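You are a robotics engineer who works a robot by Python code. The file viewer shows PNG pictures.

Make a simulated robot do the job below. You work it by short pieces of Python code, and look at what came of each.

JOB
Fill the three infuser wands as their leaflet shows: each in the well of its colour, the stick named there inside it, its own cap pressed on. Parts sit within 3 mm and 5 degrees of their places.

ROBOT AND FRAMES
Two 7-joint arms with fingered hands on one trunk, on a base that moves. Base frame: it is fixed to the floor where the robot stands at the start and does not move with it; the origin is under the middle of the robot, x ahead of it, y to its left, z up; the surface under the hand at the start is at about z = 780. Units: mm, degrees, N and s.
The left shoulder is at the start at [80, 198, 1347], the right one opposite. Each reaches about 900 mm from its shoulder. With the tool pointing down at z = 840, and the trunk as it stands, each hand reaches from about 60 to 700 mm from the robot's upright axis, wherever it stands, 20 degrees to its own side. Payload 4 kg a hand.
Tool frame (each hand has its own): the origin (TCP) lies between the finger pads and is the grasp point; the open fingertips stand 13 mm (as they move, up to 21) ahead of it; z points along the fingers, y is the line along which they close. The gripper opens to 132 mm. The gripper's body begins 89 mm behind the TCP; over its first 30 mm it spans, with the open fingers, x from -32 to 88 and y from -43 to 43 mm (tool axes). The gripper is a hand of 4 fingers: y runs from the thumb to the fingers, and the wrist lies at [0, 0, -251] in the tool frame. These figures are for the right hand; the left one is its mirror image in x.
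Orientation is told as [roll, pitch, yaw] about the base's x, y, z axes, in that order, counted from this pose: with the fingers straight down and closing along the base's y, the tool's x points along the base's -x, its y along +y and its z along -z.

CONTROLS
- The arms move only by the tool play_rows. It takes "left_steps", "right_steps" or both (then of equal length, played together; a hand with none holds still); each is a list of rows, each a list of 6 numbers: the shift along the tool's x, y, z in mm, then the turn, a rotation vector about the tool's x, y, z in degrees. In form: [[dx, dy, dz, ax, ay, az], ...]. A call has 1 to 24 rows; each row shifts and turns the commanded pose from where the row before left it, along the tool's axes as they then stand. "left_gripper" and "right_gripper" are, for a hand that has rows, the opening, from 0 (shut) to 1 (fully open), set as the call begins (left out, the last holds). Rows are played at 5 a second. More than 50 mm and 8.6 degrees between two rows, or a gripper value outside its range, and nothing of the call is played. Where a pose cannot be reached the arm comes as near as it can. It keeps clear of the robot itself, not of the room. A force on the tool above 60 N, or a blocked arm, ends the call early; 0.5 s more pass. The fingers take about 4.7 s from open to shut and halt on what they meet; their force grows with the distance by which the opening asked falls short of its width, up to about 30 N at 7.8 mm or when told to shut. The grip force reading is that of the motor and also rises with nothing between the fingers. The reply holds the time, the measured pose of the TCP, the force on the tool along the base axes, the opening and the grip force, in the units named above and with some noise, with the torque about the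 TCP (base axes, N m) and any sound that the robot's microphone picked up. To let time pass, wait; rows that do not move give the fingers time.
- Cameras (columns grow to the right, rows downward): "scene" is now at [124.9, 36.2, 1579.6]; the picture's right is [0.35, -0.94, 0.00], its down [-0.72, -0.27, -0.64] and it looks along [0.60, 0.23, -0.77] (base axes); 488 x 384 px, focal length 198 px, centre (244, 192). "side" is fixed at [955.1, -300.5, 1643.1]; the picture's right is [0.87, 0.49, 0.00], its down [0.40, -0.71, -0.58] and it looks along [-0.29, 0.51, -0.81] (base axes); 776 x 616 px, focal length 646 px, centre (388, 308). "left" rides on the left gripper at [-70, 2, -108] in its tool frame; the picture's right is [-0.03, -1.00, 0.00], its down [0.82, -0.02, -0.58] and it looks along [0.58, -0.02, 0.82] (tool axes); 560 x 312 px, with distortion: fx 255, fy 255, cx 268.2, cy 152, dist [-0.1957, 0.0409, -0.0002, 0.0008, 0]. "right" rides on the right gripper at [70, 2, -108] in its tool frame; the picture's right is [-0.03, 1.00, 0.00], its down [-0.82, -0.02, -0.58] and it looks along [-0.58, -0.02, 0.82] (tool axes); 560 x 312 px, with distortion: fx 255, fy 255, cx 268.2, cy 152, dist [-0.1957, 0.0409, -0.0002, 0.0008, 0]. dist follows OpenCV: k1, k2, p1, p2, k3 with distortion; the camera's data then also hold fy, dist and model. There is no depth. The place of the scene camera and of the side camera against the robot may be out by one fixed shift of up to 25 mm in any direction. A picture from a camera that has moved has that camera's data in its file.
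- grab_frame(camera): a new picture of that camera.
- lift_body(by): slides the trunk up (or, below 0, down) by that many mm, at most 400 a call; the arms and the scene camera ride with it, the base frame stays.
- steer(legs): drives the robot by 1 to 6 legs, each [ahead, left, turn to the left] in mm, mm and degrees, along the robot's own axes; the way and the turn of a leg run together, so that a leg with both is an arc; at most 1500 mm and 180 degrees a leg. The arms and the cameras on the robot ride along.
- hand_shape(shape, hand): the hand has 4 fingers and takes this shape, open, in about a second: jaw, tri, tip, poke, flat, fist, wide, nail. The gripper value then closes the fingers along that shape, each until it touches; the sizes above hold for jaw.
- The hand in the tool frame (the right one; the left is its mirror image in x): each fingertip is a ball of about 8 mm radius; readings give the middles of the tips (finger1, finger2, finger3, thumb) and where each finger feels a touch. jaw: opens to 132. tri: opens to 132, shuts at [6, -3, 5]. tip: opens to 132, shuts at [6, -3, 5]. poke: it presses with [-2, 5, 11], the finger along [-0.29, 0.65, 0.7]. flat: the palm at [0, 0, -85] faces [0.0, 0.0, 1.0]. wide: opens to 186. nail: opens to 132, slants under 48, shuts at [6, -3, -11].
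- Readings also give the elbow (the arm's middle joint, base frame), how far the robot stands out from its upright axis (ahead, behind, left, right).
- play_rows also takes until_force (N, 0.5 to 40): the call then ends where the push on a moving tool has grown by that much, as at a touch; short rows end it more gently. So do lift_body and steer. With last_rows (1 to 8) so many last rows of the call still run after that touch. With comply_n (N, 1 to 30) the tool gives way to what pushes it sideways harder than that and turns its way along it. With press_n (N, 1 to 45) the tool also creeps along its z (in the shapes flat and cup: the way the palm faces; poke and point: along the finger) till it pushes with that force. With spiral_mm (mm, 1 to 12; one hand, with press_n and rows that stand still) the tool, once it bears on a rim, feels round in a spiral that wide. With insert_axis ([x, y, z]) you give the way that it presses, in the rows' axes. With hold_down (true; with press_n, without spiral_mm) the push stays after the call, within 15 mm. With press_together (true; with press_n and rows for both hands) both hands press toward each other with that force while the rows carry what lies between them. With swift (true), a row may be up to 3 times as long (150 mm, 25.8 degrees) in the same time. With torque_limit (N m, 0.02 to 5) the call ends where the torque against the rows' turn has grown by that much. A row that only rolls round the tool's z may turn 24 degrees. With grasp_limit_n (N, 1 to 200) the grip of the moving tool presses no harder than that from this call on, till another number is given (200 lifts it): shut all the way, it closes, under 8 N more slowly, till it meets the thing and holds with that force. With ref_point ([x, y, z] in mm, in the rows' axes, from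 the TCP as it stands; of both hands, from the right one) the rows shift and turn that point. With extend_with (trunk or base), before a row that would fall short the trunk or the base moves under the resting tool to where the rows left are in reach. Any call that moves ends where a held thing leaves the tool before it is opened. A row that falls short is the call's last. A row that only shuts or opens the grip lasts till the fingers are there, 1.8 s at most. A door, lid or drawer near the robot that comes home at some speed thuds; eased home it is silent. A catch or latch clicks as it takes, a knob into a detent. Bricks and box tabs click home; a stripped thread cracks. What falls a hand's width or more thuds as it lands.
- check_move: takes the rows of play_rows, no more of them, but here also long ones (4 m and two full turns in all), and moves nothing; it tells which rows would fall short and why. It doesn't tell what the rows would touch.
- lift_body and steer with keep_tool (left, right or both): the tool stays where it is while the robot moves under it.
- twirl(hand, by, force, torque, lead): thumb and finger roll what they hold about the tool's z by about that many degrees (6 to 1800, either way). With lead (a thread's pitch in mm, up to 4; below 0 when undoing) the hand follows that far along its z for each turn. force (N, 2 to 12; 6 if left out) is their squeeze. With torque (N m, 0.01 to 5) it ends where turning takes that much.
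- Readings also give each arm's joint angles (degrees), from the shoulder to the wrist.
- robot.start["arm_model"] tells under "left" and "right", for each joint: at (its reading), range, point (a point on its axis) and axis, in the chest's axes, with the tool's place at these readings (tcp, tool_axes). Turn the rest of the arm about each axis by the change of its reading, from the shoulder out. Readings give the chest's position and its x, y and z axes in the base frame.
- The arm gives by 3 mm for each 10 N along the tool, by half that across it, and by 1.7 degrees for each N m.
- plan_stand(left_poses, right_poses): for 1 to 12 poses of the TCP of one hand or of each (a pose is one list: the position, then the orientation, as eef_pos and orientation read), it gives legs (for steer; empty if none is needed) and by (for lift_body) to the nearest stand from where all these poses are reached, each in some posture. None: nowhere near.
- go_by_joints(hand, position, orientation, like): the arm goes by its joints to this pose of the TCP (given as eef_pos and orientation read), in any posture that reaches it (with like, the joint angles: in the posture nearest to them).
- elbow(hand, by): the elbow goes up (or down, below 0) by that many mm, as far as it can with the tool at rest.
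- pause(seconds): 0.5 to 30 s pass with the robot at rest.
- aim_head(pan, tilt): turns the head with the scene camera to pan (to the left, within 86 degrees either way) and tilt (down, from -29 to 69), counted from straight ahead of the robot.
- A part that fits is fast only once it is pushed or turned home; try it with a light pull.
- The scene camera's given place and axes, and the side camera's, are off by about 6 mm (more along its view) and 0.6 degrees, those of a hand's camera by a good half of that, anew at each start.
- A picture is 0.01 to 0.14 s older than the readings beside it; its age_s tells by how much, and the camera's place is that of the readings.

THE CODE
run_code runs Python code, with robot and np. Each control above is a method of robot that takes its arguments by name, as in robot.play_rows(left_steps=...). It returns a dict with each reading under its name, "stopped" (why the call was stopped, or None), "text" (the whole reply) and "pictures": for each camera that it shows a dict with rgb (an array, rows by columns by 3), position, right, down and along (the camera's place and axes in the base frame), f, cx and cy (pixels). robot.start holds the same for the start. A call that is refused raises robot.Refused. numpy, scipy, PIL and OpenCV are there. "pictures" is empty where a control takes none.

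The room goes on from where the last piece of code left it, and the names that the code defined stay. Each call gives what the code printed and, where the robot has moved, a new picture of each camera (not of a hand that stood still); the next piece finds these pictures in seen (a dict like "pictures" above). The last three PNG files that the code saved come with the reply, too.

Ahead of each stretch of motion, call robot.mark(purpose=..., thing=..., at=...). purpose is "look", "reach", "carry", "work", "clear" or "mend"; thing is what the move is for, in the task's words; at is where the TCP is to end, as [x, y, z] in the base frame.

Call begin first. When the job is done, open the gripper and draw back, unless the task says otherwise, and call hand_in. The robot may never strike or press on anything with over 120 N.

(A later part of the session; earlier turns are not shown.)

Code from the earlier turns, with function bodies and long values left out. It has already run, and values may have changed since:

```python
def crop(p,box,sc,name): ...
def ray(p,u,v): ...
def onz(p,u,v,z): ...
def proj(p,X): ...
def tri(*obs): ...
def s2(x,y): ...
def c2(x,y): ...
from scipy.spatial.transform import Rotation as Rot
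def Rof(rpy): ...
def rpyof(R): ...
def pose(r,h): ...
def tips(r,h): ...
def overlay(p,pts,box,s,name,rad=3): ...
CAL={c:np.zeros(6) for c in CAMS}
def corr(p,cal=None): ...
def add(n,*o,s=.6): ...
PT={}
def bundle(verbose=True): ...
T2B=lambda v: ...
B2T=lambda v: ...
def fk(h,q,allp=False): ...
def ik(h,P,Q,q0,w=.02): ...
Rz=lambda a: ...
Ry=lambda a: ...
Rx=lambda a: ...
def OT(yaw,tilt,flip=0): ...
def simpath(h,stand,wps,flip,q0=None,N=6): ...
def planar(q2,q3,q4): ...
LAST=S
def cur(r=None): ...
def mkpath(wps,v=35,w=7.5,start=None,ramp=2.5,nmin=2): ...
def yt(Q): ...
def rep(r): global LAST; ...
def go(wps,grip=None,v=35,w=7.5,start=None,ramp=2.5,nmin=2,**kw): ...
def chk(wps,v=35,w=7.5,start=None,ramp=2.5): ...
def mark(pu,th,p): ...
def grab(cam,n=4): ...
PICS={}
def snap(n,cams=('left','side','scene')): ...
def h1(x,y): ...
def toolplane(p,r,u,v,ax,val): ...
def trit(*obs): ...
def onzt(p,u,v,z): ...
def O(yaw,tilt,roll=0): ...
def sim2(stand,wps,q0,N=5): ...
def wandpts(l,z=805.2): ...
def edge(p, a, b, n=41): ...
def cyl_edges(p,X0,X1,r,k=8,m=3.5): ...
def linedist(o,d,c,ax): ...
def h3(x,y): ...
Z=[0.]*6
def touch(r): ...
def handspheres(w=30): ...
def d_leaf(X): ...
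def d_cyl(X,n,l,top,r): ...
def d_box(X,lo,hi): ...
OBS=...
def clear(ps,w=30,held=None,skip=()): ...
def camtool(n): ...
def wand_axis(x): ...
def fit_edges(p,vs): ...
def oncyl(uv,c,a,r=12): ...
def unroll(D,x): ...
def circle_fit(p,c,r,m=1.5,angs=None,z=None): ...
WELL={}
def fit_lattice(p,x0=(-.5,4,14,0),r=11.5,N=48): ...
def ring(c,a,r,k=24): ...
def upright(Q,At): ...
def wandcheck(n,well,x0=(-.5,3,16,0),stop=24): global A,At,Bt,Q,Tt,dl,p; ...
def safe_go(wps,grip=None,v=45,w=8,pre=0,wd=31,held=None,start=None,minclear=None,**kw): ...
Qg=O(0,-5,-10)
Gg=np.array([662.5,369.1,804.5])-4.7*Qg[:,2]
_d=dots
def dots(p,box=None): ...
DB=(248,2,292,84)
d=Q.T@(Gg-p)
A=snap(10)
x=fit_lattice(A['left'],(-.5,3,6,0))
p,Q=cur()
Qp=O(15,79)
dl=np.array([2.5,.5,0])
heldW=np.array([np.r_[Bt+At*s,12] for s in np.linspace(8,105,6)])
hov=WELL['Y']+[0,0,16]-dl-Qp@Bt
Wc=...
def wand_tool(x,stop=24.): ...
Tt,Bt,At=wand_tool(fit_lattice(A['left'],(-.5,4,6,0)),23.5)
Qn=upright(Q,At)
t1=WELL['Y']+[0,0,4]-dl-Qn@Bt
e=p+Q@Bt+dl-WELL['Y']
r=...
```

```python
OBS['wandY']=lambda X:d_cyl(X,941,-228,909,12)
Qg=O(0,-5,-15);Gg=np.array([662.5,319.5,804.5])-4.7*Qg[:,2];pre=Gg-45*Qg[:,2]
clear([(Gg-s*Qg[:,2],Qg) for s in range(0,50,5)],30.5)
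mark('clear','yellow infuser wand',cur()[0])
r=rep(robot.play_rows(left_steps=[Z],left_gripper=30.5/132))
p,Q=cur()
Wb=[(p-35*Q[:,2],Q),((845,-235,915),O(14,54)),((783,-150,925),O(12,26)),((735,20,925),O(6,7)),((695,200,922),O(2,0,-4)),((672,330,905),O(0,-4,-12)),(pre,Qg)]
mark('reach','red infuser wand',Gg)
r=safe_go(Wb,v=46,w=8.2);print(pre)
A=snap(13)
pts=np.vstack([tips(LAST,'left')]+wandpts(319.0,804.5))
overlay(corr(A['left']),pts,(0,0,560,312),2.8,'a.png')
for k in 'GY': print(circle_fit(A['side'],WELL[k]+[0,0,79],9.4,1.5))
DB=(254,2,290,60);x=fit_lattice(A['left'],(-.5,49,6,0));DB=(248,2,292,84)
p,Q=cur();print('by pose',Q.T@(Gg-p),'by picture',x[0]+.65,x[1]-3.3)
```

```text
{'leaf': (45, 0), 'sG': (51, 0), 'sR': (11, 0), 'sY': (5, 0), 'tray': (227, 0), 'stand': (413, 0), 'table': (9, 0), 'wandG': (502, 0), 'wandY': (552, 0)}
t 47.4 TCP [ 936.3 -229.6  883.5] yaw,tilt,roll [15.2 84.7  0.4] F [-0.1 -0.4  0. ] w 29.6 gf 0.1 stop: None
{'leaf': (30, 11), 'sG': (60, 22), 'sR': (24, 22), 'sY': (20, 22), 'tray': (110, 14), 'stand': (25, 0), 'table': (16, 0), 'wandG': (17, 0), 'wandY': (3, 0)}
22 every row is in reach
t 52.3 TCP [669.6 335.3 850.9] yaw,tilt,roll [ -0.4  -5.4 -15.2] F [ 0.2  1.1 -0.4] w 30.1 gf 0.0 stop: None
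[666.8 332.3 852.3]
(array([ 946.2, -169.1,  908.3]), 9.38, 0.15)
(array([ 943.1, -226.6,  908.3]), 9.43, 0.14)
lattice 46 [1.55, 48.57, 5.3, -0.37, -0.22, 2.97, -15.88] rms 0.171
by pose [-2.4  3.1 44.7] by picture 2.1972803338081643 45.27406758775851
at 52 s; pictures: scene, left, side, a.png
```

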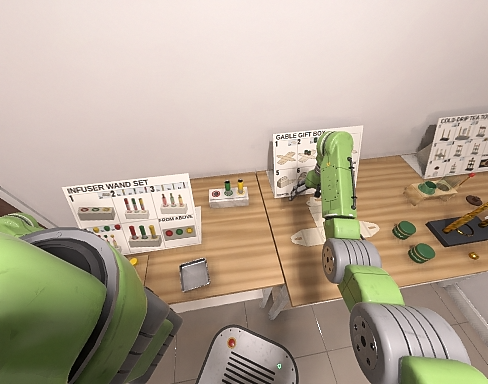

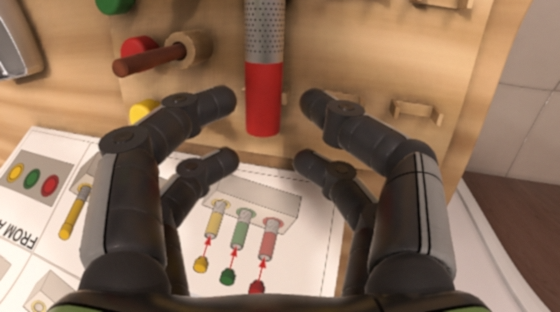

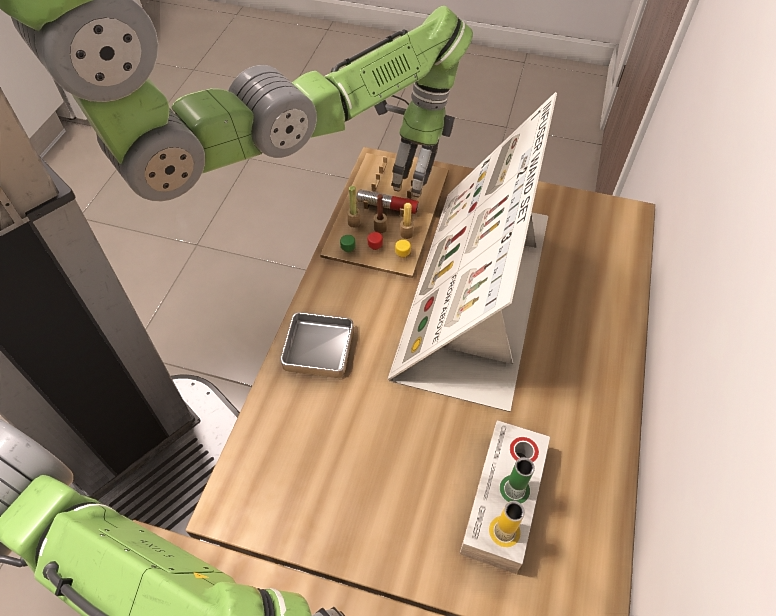

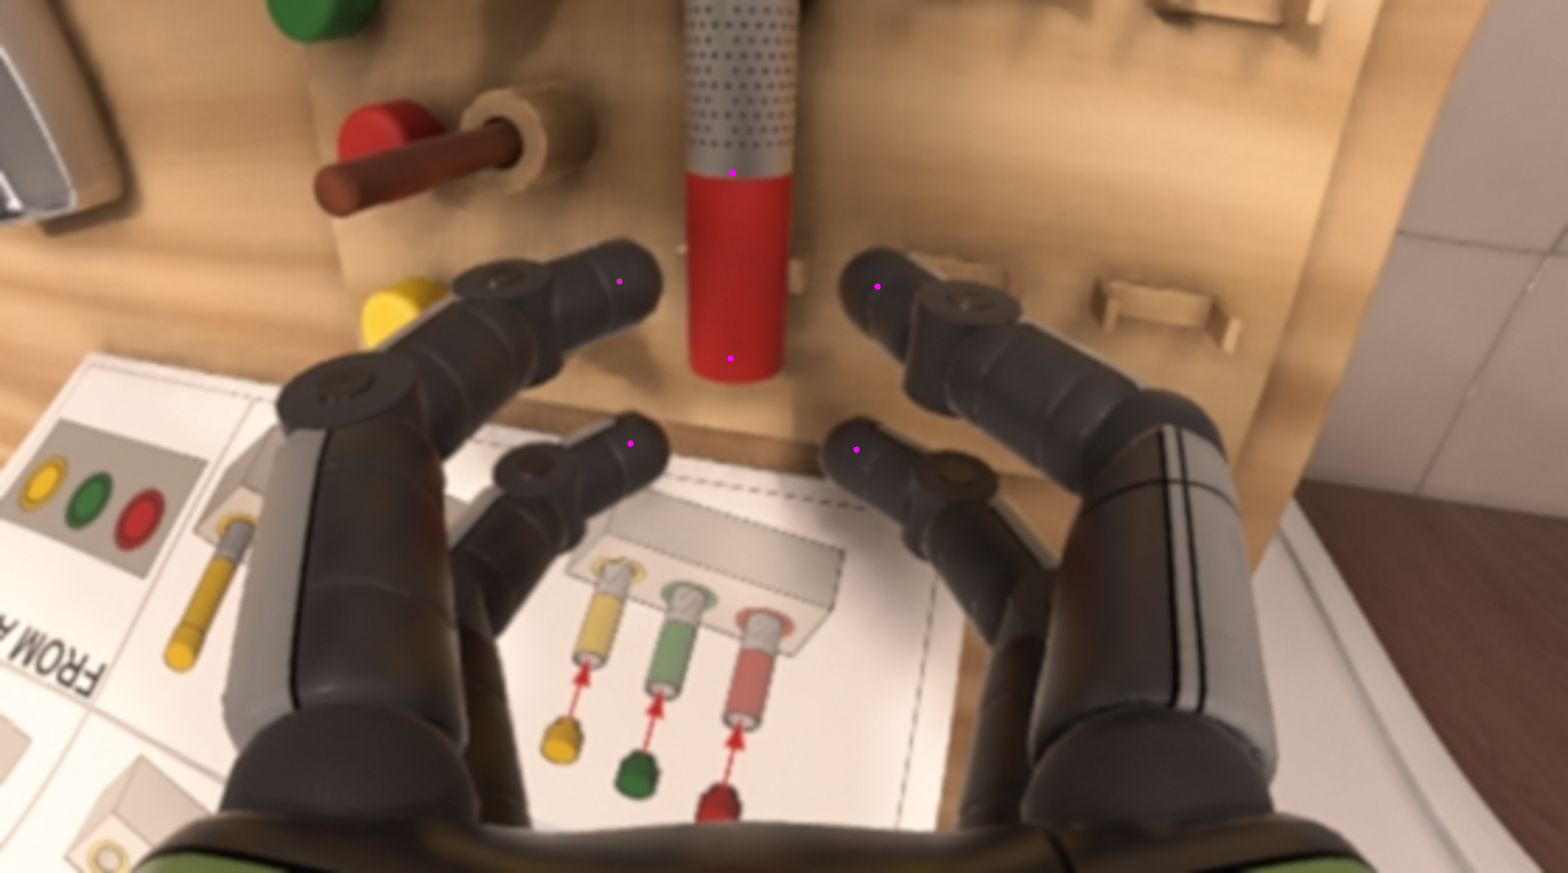

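```python
def rowsof(ps): return [[float(x) for x in np.r_[a[1].T@(b[0]-a[0]),np.degrees(Rot.from_matrix(a[1].T@b[1]).as_rotvec())]] for a,b in zip(ps[:-1],ps[1:])]
dl=np.array([2.2,1.2,0]);OBS['wandG']=lambda X:d_cyl(X,944,-170,909,12)
for yw,tl_ in [(15,84),(5,84),(0,84),(-3,84),(0,79)]:
    Tt,Bt,At=wand_tool([-.6,3.6,90.4-tl_,0],23.5);Qp=O(yw,tl_);hov=WELL['R']+[0,0,14]-dl-Qp@Bt
    Wc=[(Gg-35*Qg[:,2],Qg),((667,325,905),O(0,-4,-8)),((700,200,932),O(1,0)),((738,20,935),O(3,7)),((785,-112,940),O(6,28)),((877,-118,948),O(yw,59)),(hov,Qp),(hov-[0,0,25],Qp),(hov-[0,0,49],Qp)]
    rows,ps=mkpath(Wc,v=60,w=10,start=(Gg,Qg));print(yw,tl_);clear(ps,22);clear(ps[-1:],30)
    print(robot.check_move(left_steps=rowsof([cur()]+ps))['text'].split('\n')[0])
```

```text
15 84
{'leaf': (35, 9), 'sG': (53, 0), 'sR': (15, 0), 'sY': (9, 0), 'tray': (89, 18), 'stand': (26, 18), 'table': (10, 0), 'wandG': (-1, 18), 'wandY': (46, 18)}
{'leaf': (68, 0), 'sG': (383, 0), 'sR': (374, 0), 'sY': (368, 0), 'tray': (89, 0), 'stand': (26, 0), 'table': (19, 0), 'wandG': (-4, 0), 'wandY': (42, 0)}
every row is in reach
5 84
{'leaf': (35, 9), 'sG': (53, 0), 'sR': (15, 0), 'sY': (9, 0), 'tray': (59, 18), 'stand': (26, 18), 'table': (10, 0), 'wandG': (3, 18), 'wandY': (56, 18)}
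{'leaf': (48, 0), 'sG': (339, 0), 'sR': (330, 0), 'sY': (325, 0), 'tray': (59, 0), 'stand': (26, 0), 'table': (19, 0), 'wandG': (-1, 0), 'wandY': (52, 0)}
every row is in reach
0 84
{'leaf': (33, 14), 'sG': (53, 0), 'sR': (15, 0), 'sY': (9, 0), 'tray': (48, 18), 'stand': (26, 18), 'table': (10, 0), 'wandG': (5, 18), 'wandY': (60, 18)}
{'leaf': (38, 0), 'sG': (318, 0), 'sR': (308, 0), 'sY': (303, 0), 'tray': (48, 0), 'stand': (26, 0), 'table': (19, 0), 'wandG': (2, 0), 'wandY': (56, 0)}
every row is in reach
-3 84
{'leaf': (30, 16), 'sG': (53, 0), 'sR': (15, 0), 'sY': (9, 0), 'tray': (43, 18), 'stand': (26, 18), 'table': (10, 0), 'wandG': (7, 18), 'wandY': (62, 18)}
{'leaf': (32, 0), 'sG': (305, 0), 'sR': (295, 0), 'sY': (290, 0), 'tray': (43, 0), 'stand': (26, 0), 'table': (19, 0), 'wandG': (3, 0), 'wandY': (58, 0)}
every row is in reach
0 79
{'leaf': (33, 14), 'sG': (53, 0), 'sR': (15, 0), 'sY': (9, 0), 'tray': (68, 18), 'stand': (26, 18), 'table': (10, 0), 'wandG': (5, 18), 'wandY': (59, 18)}
{'leaf': (38, 0), 'sG': (321, 0), 'sR': (312, 0), 'sY': (307, 0), 'tray': (68, 0), 'stand': (26, 0), 'table': (31, 0), 'wandG': (1, 0), 'wandY': (55, 0)}
every row is in reach
at 52 s; pictures: scene, side
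```

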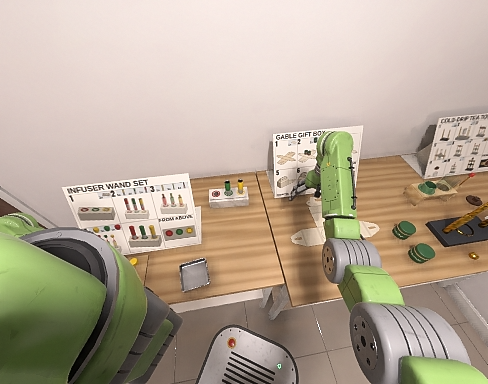

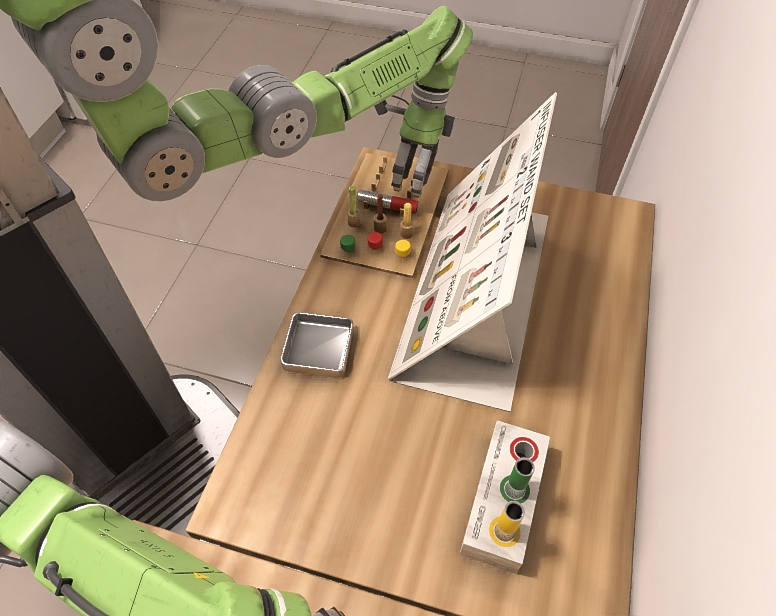

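```python
p,Q=cur();d=Q.T@(Gg-p);d[1]=2.4;d[2]=45.2
r=go([(p+Q@(d*[1,1,.4]),Qg),(p+Q@d,Qg)],v=10,until_force=5)
assert r['stopped'] is None
r=rep(robot.play_rows(left_steps=[Z,Z],left_gripper=0,grasp_limit_n=18)); touch(r)
A=snap(14);x=fit_lattice(A['left'],(-.5,3,6,0));assert 18<r['left_grip_width']<25 and abs(x[1]-3.3)<2
p,Q=cur();Tt,Bt,At=wand_tool([-.6,x[1]+.4,x[2]+.9,0],23.5);Qp=O(-3,90-x[2]-.6);hov=WELL['R']+[0,0,15]-dl-Qp@Bt
heldW=np.array([np.r_[Bt+At*s,12] for s in np.linspace(8,105,6)])
Wc=[(p+[1,5,35],Q),((667,325,905),O(0,-4,-8)),((700,200,932),O(1,0)),((738,20,935),O(3,7)),((785,-112,940),O(6,28)),((877,-116,948),O(-1,59)),(hov,Qp)]
mark('carry','red infuser wand into the red well',hov-[0,0,50])
r=safe_go(Wc,wd=22,held=heldW,v=44,w=7.5);touch(r);print(hov,r['left_joint angles'])
wandcheck(15,'R',(-.5,3.5,7,0),23.5)
```

```text
t 54.8 TCP [662.1 322.  809.2] yaw,tilt,roll [  0.   -4.9 -14.7] F [0.2 0.7 1.7] w 30.1 gf 0.1 stop: None
t 56.1 TCP [662.2 320.7 807.9] yaw,tilt,roll [  0.1  -4.9 -14.8] F [-0.2 -0.7  0.8] w 19.0 gf 17.5 stop: None
['left_fingertips: [[-17.7, 16.5, 5.6], [18.1, 16.7, 5.0], [17.8, -15.6, 5.0], [-19.8, -16.6, 5.6]]', 'left_touch: [[-18.2, 11.9, 5.1], [18.2, 10.9, 4.8], [18.2, -10.9, 4.7], [-19.2, -11.2, 4.9]]']
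lattice 62 [-0.4, 1.68, 5.79, -0.19, -0.33, 2.96, -0.44] rms 0.060
{'leaf': (30, 23), 'sG': (33, 5), 'sR': (14, 0), 'sY': (9, 0), 'tray': (86, 13), 'stand': (8, 23), 'table': (9, 0), 'wandG': (10, 23), 'wandY': (63, 23)}
23 every row is in reach
t 61.2 TCP [ 947.6 -111.1  935.4] yaw,tilt,roll [-3.1 83.5 -0.1] F [-0.4 -0.6  0.8] w 19.6 gf 18.3 stop: None
['left_fingertips: [[-17.7, 16.5, 5.6], [18.1, 16.7, 5.0], [18.3, -16.1, 4.0], [-19.2, -15.9, 4.0]]', 'left_touch: [[-18.0, 12.1, 6.0], [17.6, 11.6, 4.8], [17.5, -10.9, 3.5], [-19.1, -10.4, 4.2]]']
[ 945.7 -111.8  934.3] [11.8, -11.8, 13.7, 95.9, 127.0, 23.9, 130.9]
lattice 61 [-0.22, 1.28, 5.68, -0.37, -0.41, 2.95, 0.01] rms 0.057
top [ 949.4 -110.8  958.7] (array([ 951.4, -110.3,  958.7]), 9.1, 0.1) dl [2.  0.5 0. ] bottom-well [-0.9 -1.  16.2] axis [  2.2   0.7 100. ]
at 61 s; pictures: scene, left, side, b.png
```

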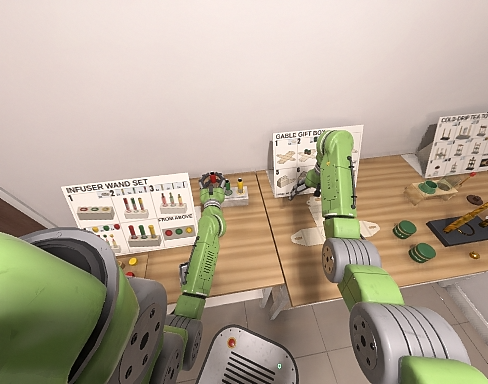

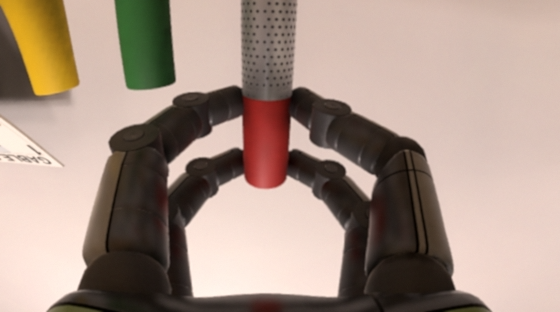

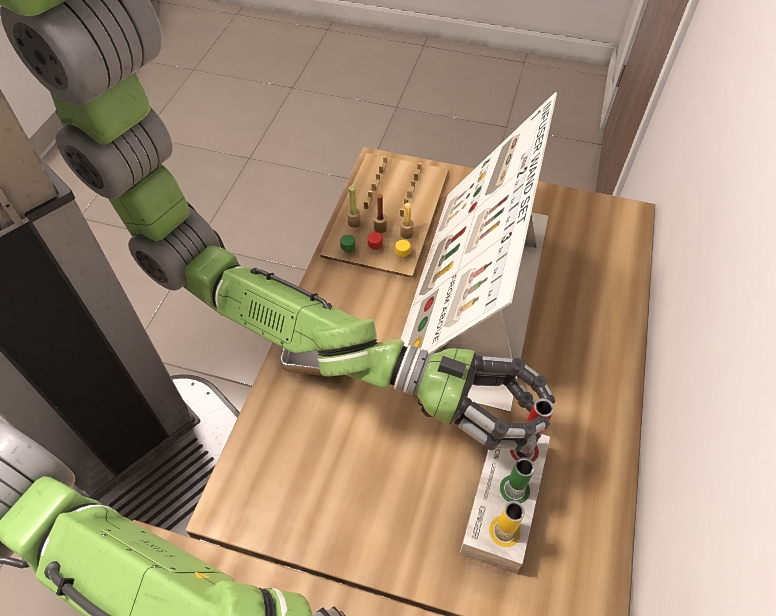

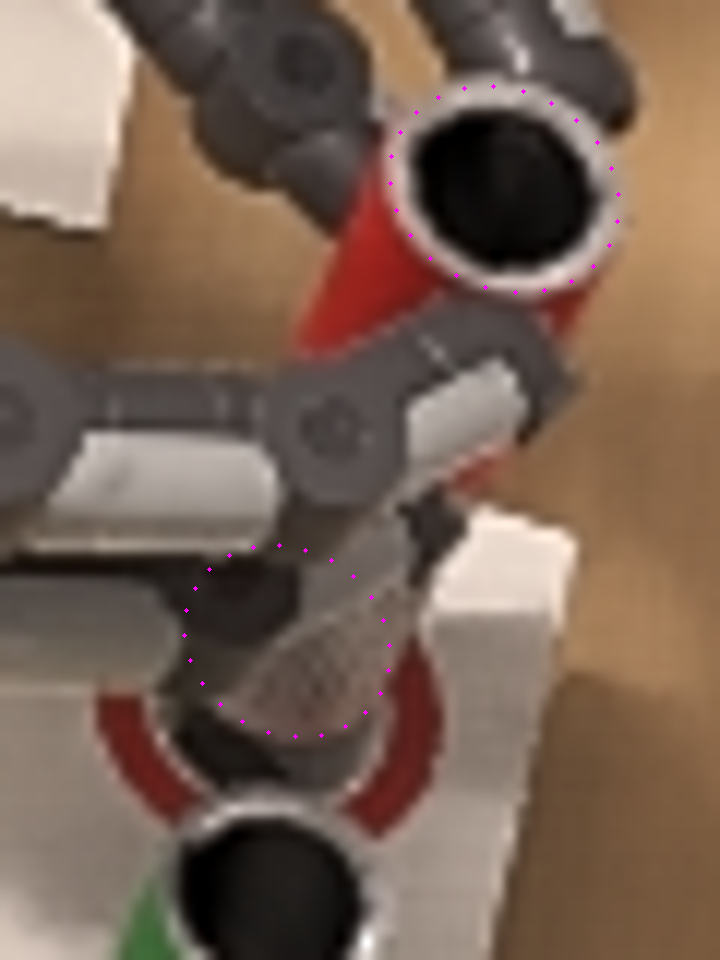

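```python
Qn=upright(Q,At);t1=WELL['R']+[-.3,-.3,4]-dl-Qn@Bt
r=safe_go([(t1,Qn),(t1-[0,0,41.5],Qn)],v=6,w=1,wd=22,until_force=5);touch(r);print(r['left_joint angles'],t1)
A=snap(16);print(circle_fit(A['side'],WELL['R']+[0,0,79],9.4,1.5))
```

```text
{'leaf': (29, 2), 'sG': (305, 11), 'sR': (294, 11), 'sY': (288, 11), 'tray': (38, 11), 'stand': (23, 11), 'table': (14, 11), 'wandG': (7, 9), 'wandY': (62, 9)}
11 every row is in reach
t 64.0 TCP [ 943.9 -111.2  881.4] yaw,tilt,roll [-3.  84.9  0.2] F [ 0.7 -0.3  1.4] w 19.3 gf 18.0 stop: None
['left_fingertips: [[-17.7, 16.5, 5.6], [18.1, 16.7, 5.0], [18.3, -16.1, 4.0], [-18.6, -15.8, 5.0]]', 'left_touch: [[-17.8, 12.3, 4.9], [17.3, 12.4, 5.2], [17.9, -11.2, 4.1], [-18.0, -11.1, 3.7]]']
[11.6, -4.3, -0.8, 92.9, 96.3, 17.9, 165.5] [ 946.3 -111.1  923.2]
(array([ 948.6, -111.9,  908.3]), 9.25, 0.14)
at 64 s; pictures: scene, left, side
```

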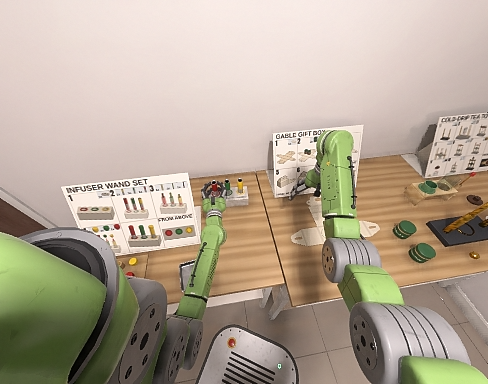

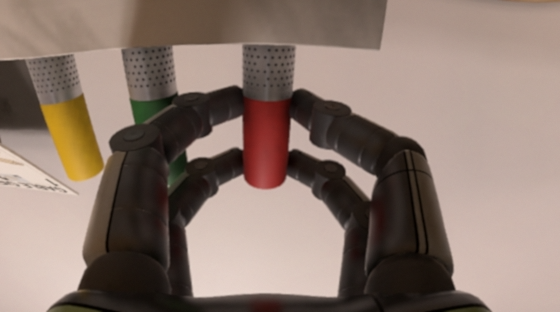

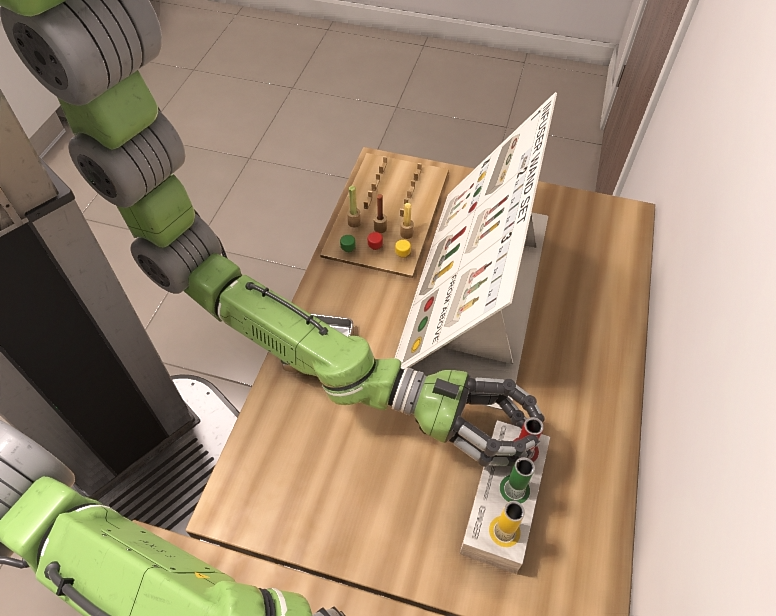

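```python
OBS['wandR']=lambda X:d_cyl(X,947,-112,909,12)
p,Q=cur();mark('clear','red infuser wand',(805,-140,915))
r=rep(robot.play_rows(left_steps=[Z],left_gripper=29/132))
p,Q=cur()
r=safe_go([(p-35*Q[:,2],Q),((855,-122,905),O(2,60)),((805,-140,915),O(8,35))],v=35,w=7,wd=29)
clear([cur()],132)
mark('reach','cinnamon stick',(632,265,865))
r=rep(robot.hand_shape(shape='tri',hand='left'));touch(r)
A=snap(17)
for k in 'RGY': print(circle_fit(A['side'],WELL[k]+[0,0,79],9.4,1.5))
overlay(corr(A['left']),[T2B(WELL[k]+[0,0,h]) for k in 'RGY' for h in (0,79)]+list(tips(LAST,'left')),(0,0,560,312),2.8,'a.png')
```

```text
t 65.5 TCP [ 944.  -111.   881.2] yaw,tilt,roll [-2.9 84.7  0.2] F [-0.  -0.2 -0.2] w 28.3 gf 0.1 stop: None
{'leaf': (27, 2), 'sG': (295, 2), 'sR': (289, 2), 'sY': (288, 2), 'tray': (36, 1), 'stand': (22, 0), 'table': (14, 0), 'wandG': (5, 0), 'wandY': (59, 0), 'wandR': (2, 0)}
11 every row is in reach
t 68.8 TCP [ 806.4 -139.2  915. ] yaw,tilt,roll [ 8.2 35.2  0.1] F [-0.1  0.2  1. ] w 29.8 gf 0.2 stop: None
{'leaf': (15, 0), 'sG': (345, 0), 'sR': (327, 0), 'sY': (314, 0), 'tray': (140, 0), 'stand': (101, 0), 'table': (112, 0), 'wandG': (97, 0), 'wandY': (89, 0), 'wandR': (123, 0)}
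t 69.7 TCP [ 806.4 -139.2  915. ] yaw,tilt,roll [ 8.1 35.2  0. ] F [-0.2  0.6  0.7] w 124.7 gf 0.1 stop: None
['left_fingertips: [[-17.4, 73.5, 5.9], [17.2, 73.0, 5.5], [18.2, -72.9, 5.5], [-18.9, -73.1, 4.9]]']
(array([ 949. , -111.5,  908.3]), 9.18, 0.16)
(array([ 946.1, -169.1,  908.3]), 9.39, 0.17)
(array([ 943.2, -226.5,  908.3]), 9.46, 0.14)
at 70 s; pictures: scene, left, side, a.png
```

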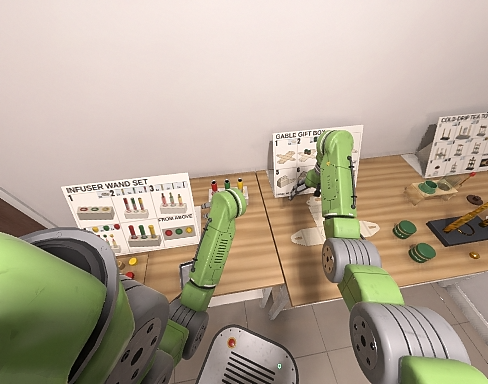

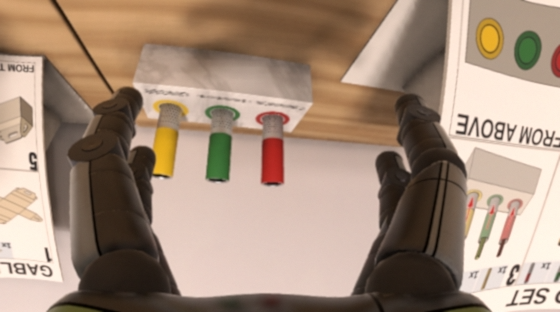

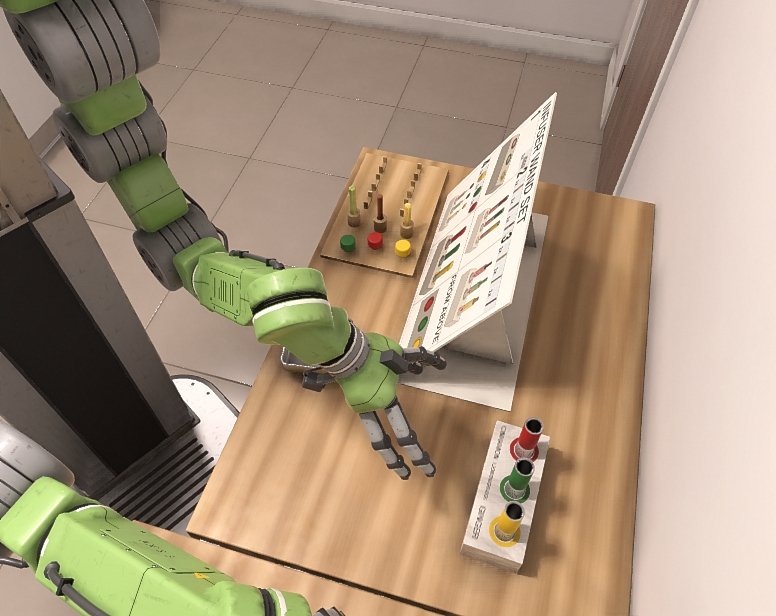

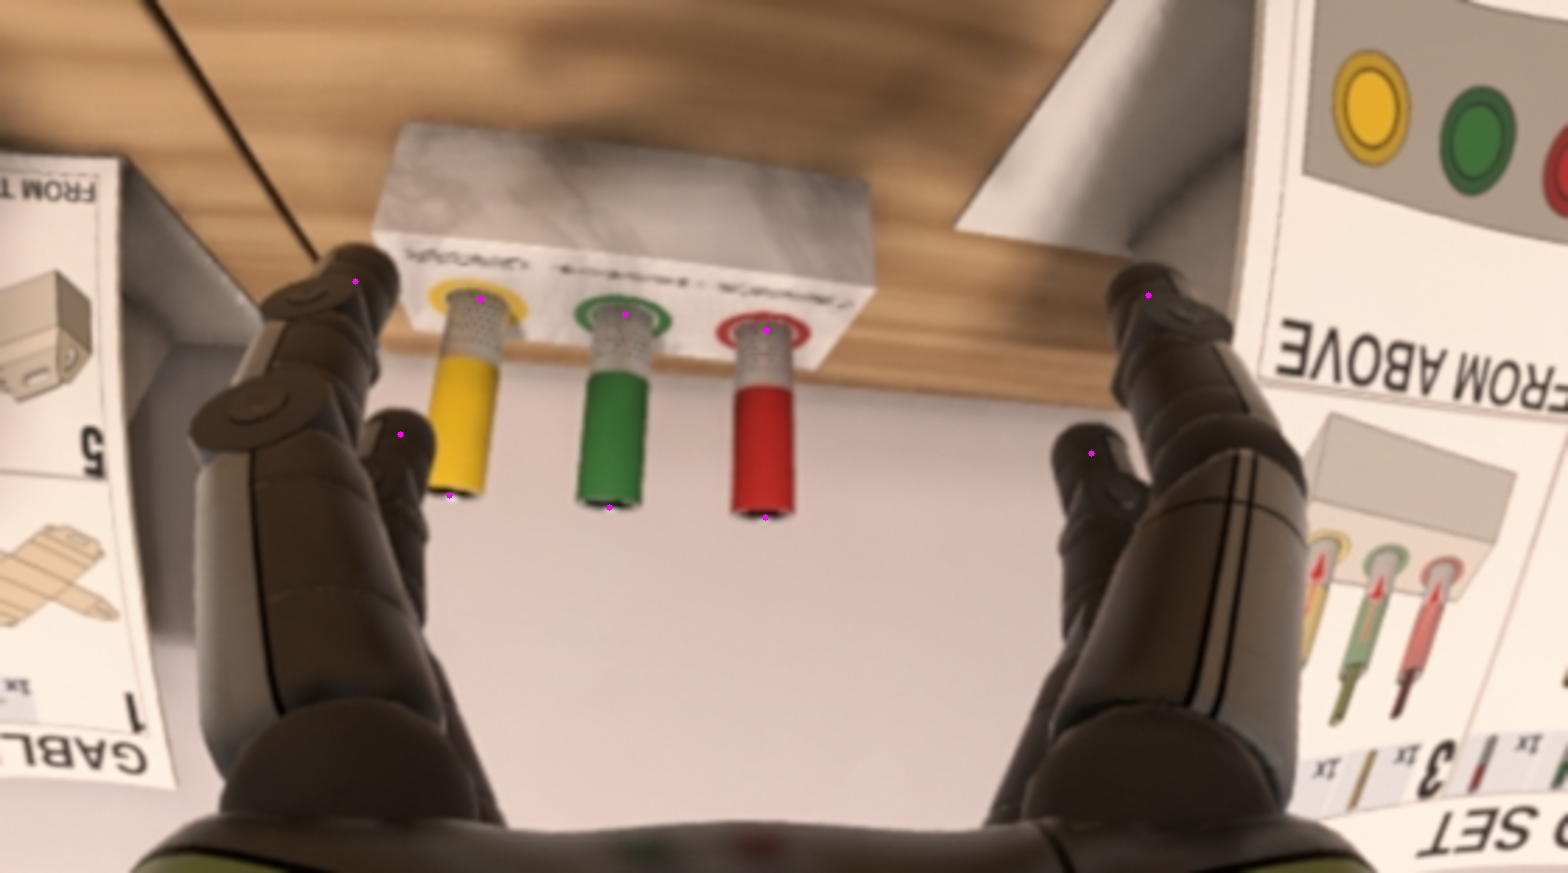

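```python
Wb=[((762,-138,917),O(7,22)),((722,-20,920),O(4,6)),((675,160,917),O(1,0)),((638,262,908),O(0,0))]
rows,ps=mkpath(Wb,v=38,w=7);clear(ps,125)
r=safe_go(Wb,grip=28/132,v=38,w=7,wd=60);touch(r);print(r['left_joint angles'])
A=snap(18)
overlay(corr(A['left']),[PT[k] for k in ['cG','cR','cY','sG','sR','sY']]+list(tips(LAST,'left')),(0,0,560,312),2.8,'a.png')
overlay(corr(A['side']),[PT[k] for k in ['cG','cR','cY','sG','sR','sY']]+list(tips(LAST,'left')),(310,100,450,270),6,'b.png')
```

```text
{'leaf': (18, 0), 'sG': (54, 14), 'sR': (34, 13), 'sY': (41, 13), 'tray': (98, 11), 'stand': (101, 0), 'table': (113, 0), 'wandG': (97, 0), 'wandY': (90, 0), 'wandR': (121, 0)}
{'leaf': (43, 5), 'sG': (43, 15), 'sR': (30, 14), 'sY': (38, 14), 'tray': (98, 10), 'stand': (104, 0), 'table': (113, 0), 'wandG': (96, 0), 'wandY': (105, 0), 'wandR': (110, 0)}
16 left hand would fall short: row 9, 10, 11, 12, 13, 14, 15, 16 (row 9: the arm would meet the robot's body; short by 12.0 mm and 0.0 degrees; another posture of the arm reaches the last pose; with extend_with the robot looks for a place from which the rows are in reach)
Traceback (most recent call last):
  File "code35", line 4, in <module>
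    r=safe_go(Wb,grip=28/132,v=38,w=7,wd=60);touch(r);print(r['left_joint angles'])
  File "code26", line 5, in safe_go
    t=robot.check_move(left_steps=rows)['text'].split('\n')[0];print(len(rows),t);assert t.startswith('every')
                                                                                         ~~~~~~~~~~~~^^^^^^^^^
AssertionError
at 70 s; pictures: scene, side
```

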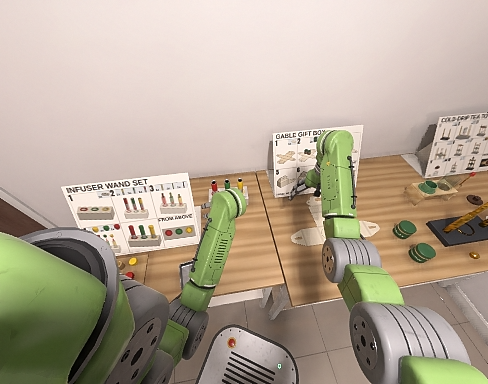

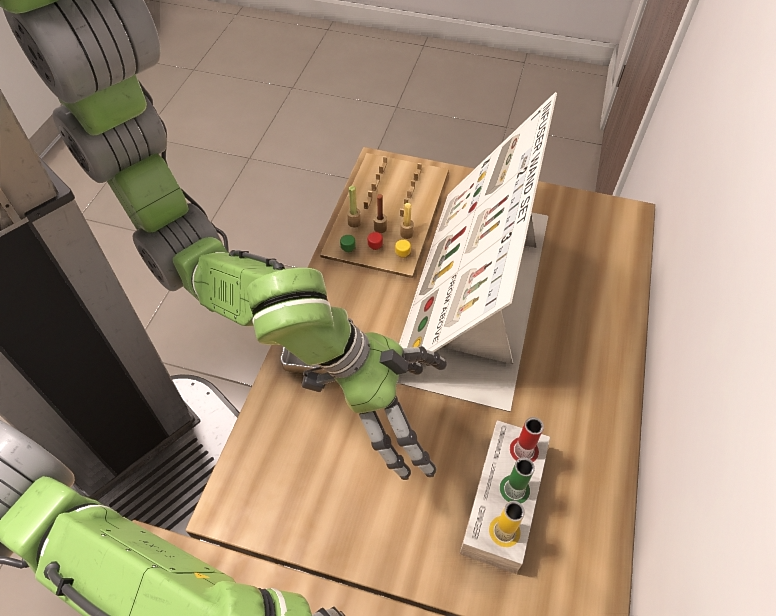

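```python
Wb=[((765,-138,917),O(7,20)),((738,0,920),O(4,3)),((705,170,917),O(1,0)),((638,262,908),O(0,0))]
rows,ps=mkpath(Wb,v=38,w=7);clear(ps,125)
print(robot.check_move(left_steps=rows)['text'].split('\n')[0])
for e in [[(638,262,862)],[(588,262,915),(588,262,868)],[(597,199,860),(597,199,808)],[(641,218,860),(641,218,808)]]:
    print(e,robot.check_move(left_steps=rowsof(ps+[(np.array(x,float),O(0,0)) for x in e]))['text'].split('\n')[0])
```

```text
{'leaf': (18, 0), 'sG': (66, 15), 'sR': (43, 13), 'sY': (42, 13), 'tray': (103, 11), 'stand': (101, 0), 'table': (113, 0), 'wandG': (97, 0), 'wandY': (90, 0), 'wandR': (121, 0)}
every row is in reach
[(638, 262, 862)] every row is in reach
[(588, 262, 915), (588, 262, 868)] every row is in reach
[(597, 199, 860), (597, 199, 808)] every row is in reach
[(641, 218, 860), (641, 218, 808)] every row is in reach
at 70 s; pictures: scene, side
```

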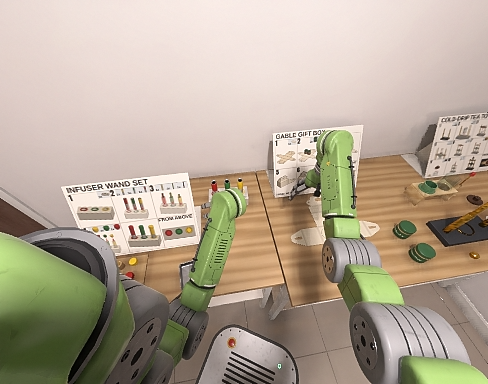

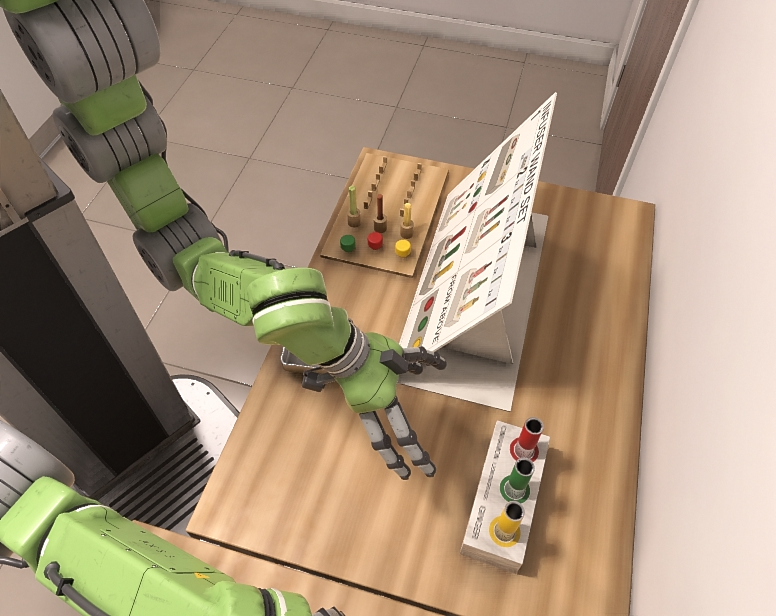

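```python
r=safe_go(Wb,grip=28/132,v=34,w=7,wd=60);touch(r);print(r['left_joint angles'])
A=snap(18)
overlay(corr(A['left']),[PT[k] for k in ['cG','cR','cY','sG','sR','sY']]+list(tips(LAST,'left')),(0,0,560,312),2.8,'a.png')
overlay(corr(A['side']),[PT[k] for k in ['cG','cR','cY','sG','sR','sY']]+list(tips(LAST,'left')),(310,100,450,270),6,'b.png')
```

```text
{'leaf': (33, 5), 'sG': (44, 17), 'sR': (31, 15), 'sY': (38, 15), 'tray': (106, 10), 'stand': (104, 0), 'table': (113, 0), 'wandG': (96, 0), 'wandY': (105, 0), 'wandR': (110, 0)}
17 every row is in reach
t 74.2 TCP [638.7 262.3 910.6] yaw,tilt,roll [ 0.2 -0.2  0.1] F [0.2 0.5 0. ] w 28.0 gf 0.1 stop: None
['left_fingertips: [[-17.5, 22.3, 4.8], [17.9, 22.2, 4.8], [18.4, -21.9, 6.0], [-19.2, -22.2, 5.5]]']
[77.2, -34.0, 86.4, 60.1, 120.2, 147.4, -17.1]
at 74 s; pictures: scene, left, side, a.png, b.png
```

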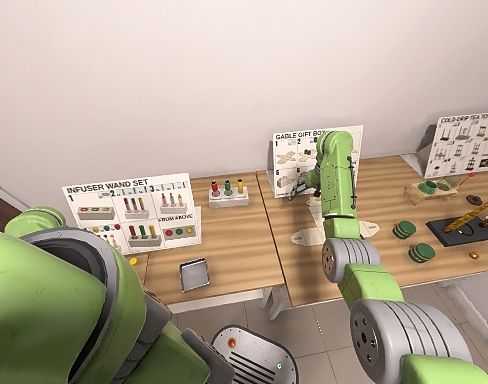

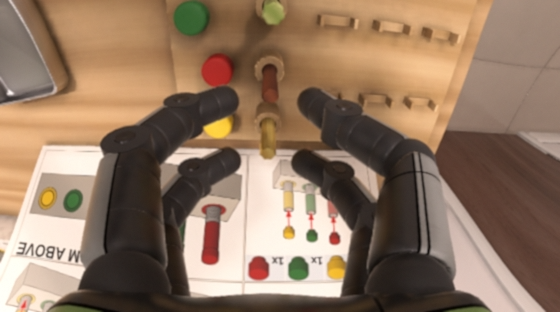

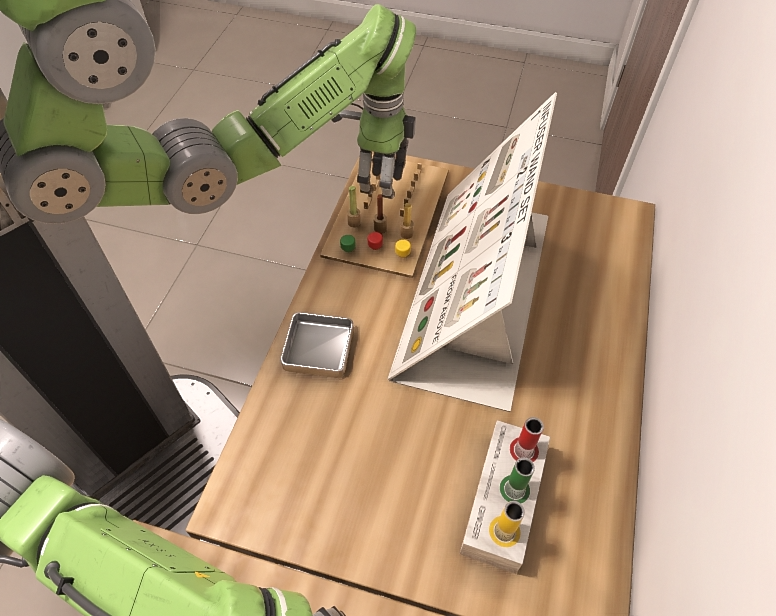

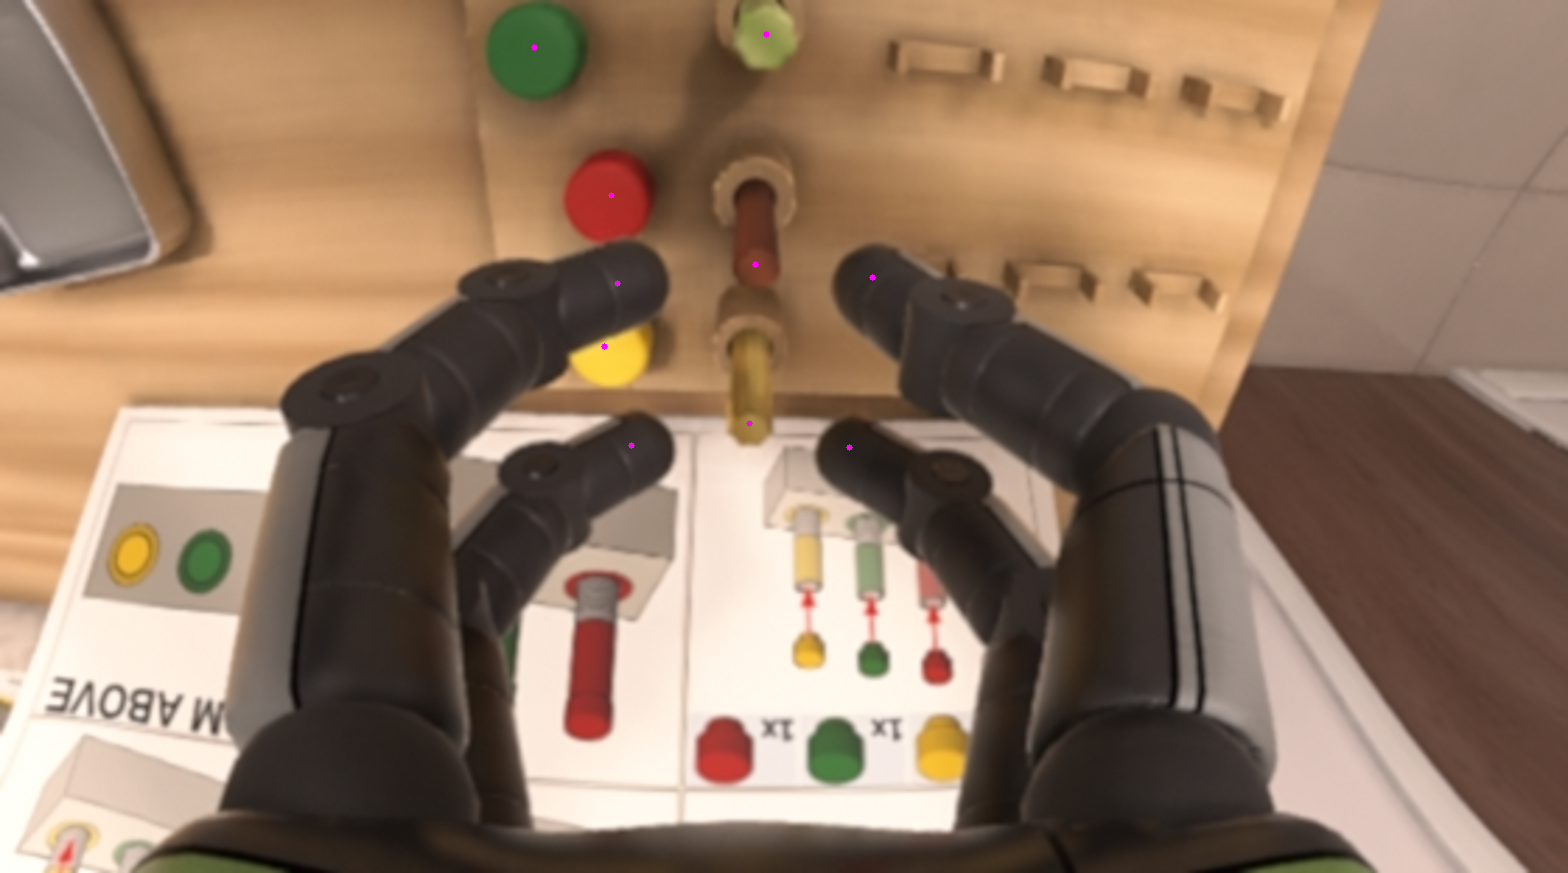

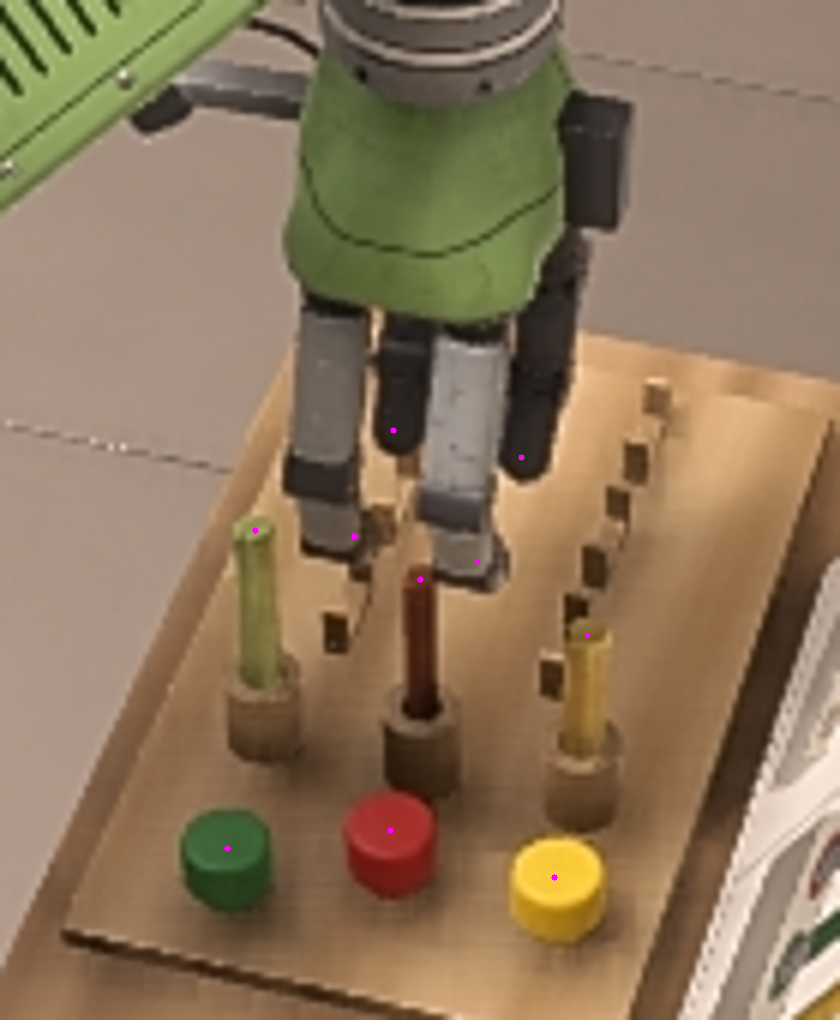

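```python
CT=camtool(list(range(1,19)))
def handcam(r,p=None):
    # camera pose from both the picture's own data and the TCP reading
    P,R=pose(r,'left');q=dict(corr(p));q['position']=(q['position']+P+R@CT['position'])/2;return q
L18=A['left'];h18=lambda x,y:(L18,x/2.8,y/2.8);h9=lambda x,y:(PICS[9]['left'],x/2.8,y/2.8);h13=lambda x,y:(PICS[13]['left'],x/2.8,y/2.8);h17=lambda x,y:(PICS[17]['left'],x/2.8,y/2.8)
add('cG',h18(534,50),s=1);add('cR',h18(607,202),s=1);add('cY',h18(609,353),h9(253,355),s=1.2);add('sG',h18(766,38),s=1);add('sR',h18(757,267),h9(148,236),h13(336,190),s=1.2);add('sY',h18(750,426),h9(247,442),s=1.2)
add('wR',h17(763,331),s=1);add('wG',h17(623,317),s=1);add('wY',h17(478,302),s=1)
CALold={k:v.copy() for k,v in CAL.items()};bundle();CT=camtool(list(range(1,19)))
for k in ['cG','cR','cY','sG','sR','sY','wR','wG','wY']: print(k,B2T(PT[k]))
for k,uv in dict(sY=(750,426),sR=(757,267),sG=(766,38),cG=(534,50),cR=(607,202),cY=(609,353)).items():
    print(k,B2T(onz(handcam(LAST,L18),uv[0]/2.8,uv[1]/2.8,PT[k][2])))
def toolpt(u,v,ax,val):
    o,d=ray(CT,u,v);return o+d*(val-o[ax])/d[ax]
print([toolpt(x/2.8,y/2.8,2,5.2) for x,y in [(624,283),(639,447),(852,453),(877,287)]])
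```

```text
[[ -68.9    1.5 -108.3]
 [ -68.1    0.3 -110.4]
 [ -70.4    1.6 -110.7]
 [ -70.3   -0.3 -110.6]
 [ -68.5    1.2 -108.1]
 [ -68.5    1.2 -108.1]
 [ -68.9   -0.7 -109.9]
 [ -70.6    0.2 -107.4]
 [ -69.6    0.8 -111.2]
 [ -68.4    1.8 -109.5]
 [ -69.5    0.1 -109.3]
 [ -68.3   -0.  -109.6]
 [ -69.3    0.8 -109.8]
 [ -69.5    0.5 -110.3]
 [ -69.5    1.  -110.6]
 [ -69.9    1.7 -108. ]
 [ -68.6    2.  -109.1]
 [ -68.9    0.2 -109.7]]
wY right 496.5 87.33333333333333 [ 0.2 -1.1]
wY right 531.0 105.0 [-0.1  1.1]
cY left 55.0 117.50000000000001 [1.3 3.1]
side [3.42, -0.35, -4.25, -0.17, 0.03, -0.05]
scene [-0.96, 0.11, -3.48, -0.4, -0.31, 0.07]
left [0.47, 0.75, -1.1, -0.1, 0.18, -0.11]
right [1.52, 1.01, 9.32, -0.11, 0.09, 0.04]
shift [2.22, 9.13, 18.48]
[[ -69.1    1.8 -108.5]
 [ -68.3    0.6 -110.6]
 [ -70.6    1.9 -110.8]
 [ -70.5    0.  -110.7]
 [ -68.7    1.5 -108.3]
 [ -68.7    1.5 -108.3]
 [ -69.1   -0.5 -110.1]
 [ -70.7    0.5 -107.5]
 [ -69.7    1.  -111.3]
 [ -68.5    2.1 -109.7]
 [ -69.7    0.3 -109.4]
 [ -68.4    0.2 -109.7]
 [ -69.4    1.  -109.9]
 [ -69.7    0.8 -110.4]
 [ -69.7    1.3 -110.7]
 [ -70.1    2.  -108.2]
 [ -68.7    2.2 -109.3]
 [ -69.1    0.5 -109.8]]
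cG [592.  202.  808.4]
cR [636.5 221.  809.4]
cY [688.6 216.9 810.4]
sG [583.  265.3 874.7]
sR [633.2 265.5 868.6]
sY [683.2 265.2 860.5]
wR [ 950.5 -110.6  829.7]
wG [ 947.3 -168.9  830.3]
wY [ 944.  -226.6  829.6]
sY [683.2 264.7 860.5]
sR [633.1 264.9 868.6]
sG [583.1 264.9 874.7]
cG [592.2 201.6 808.4]
cR [637.1 220.2 809.4]
cY [689.4 217.1 810.4]
[array([-17.8,  21.6,   5.2]), array([18.1, 21. ,  5.2]), array([ 18.4, -22.3,   5.2]), array([-18.3, -22.8,   5.2])]
at 74 s; pictures: none, as the robot has not moved
```

```python
PN=np.array([-18,-.6,5.2]);QD=O(0,0)
ST=dict(Y=np.array([683.2,264.9,860.3]),R=np.array([633.1,265.1,868.4]),G=np.array([583.1,265.1,874.9]))
G=ST['Y']-[0,0,7]-QD@PN
mark('reach','ginger stick',G)
r=safe_go([(G+[-12,0,38],QD),(G+[0,0,18],QD),(G,QD)],v=20,wd=28);print(G)
def pinchview(n,pts_tool=()):
    global A;A=snap(n)
    overlay(dict(CT,rgb=A['left']['rgb']),[PN]+list(pts_tool),(190,20,350,180),6,'a.png')
pinchview(19,ring(PN-[0,0,7],np.array([0,0,1.]),6,12))
```

```text
{'leaf': (38, 7), 'sG': (39, 0), 'sR': (30, 2), 'sY': (7, 6), 'tray': (178, 7), 'stand': (343, 7), 'table': (66, 7), 'wandG': (427, 7), 'wandY': (476, 7), 'wandR': (379, 7)}
7 every row is in reach
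t 75.9 TCP [700.9 264.8 857.9] yaw,tilt,roll [-0.3  0.1 -0.2] F [-0.6  0.6 -1. ] w 28.0 gf 0.2 stop: None
[701.2 264.3 858.5]
at 76 s; pictures: scene, left, side, a.png
```

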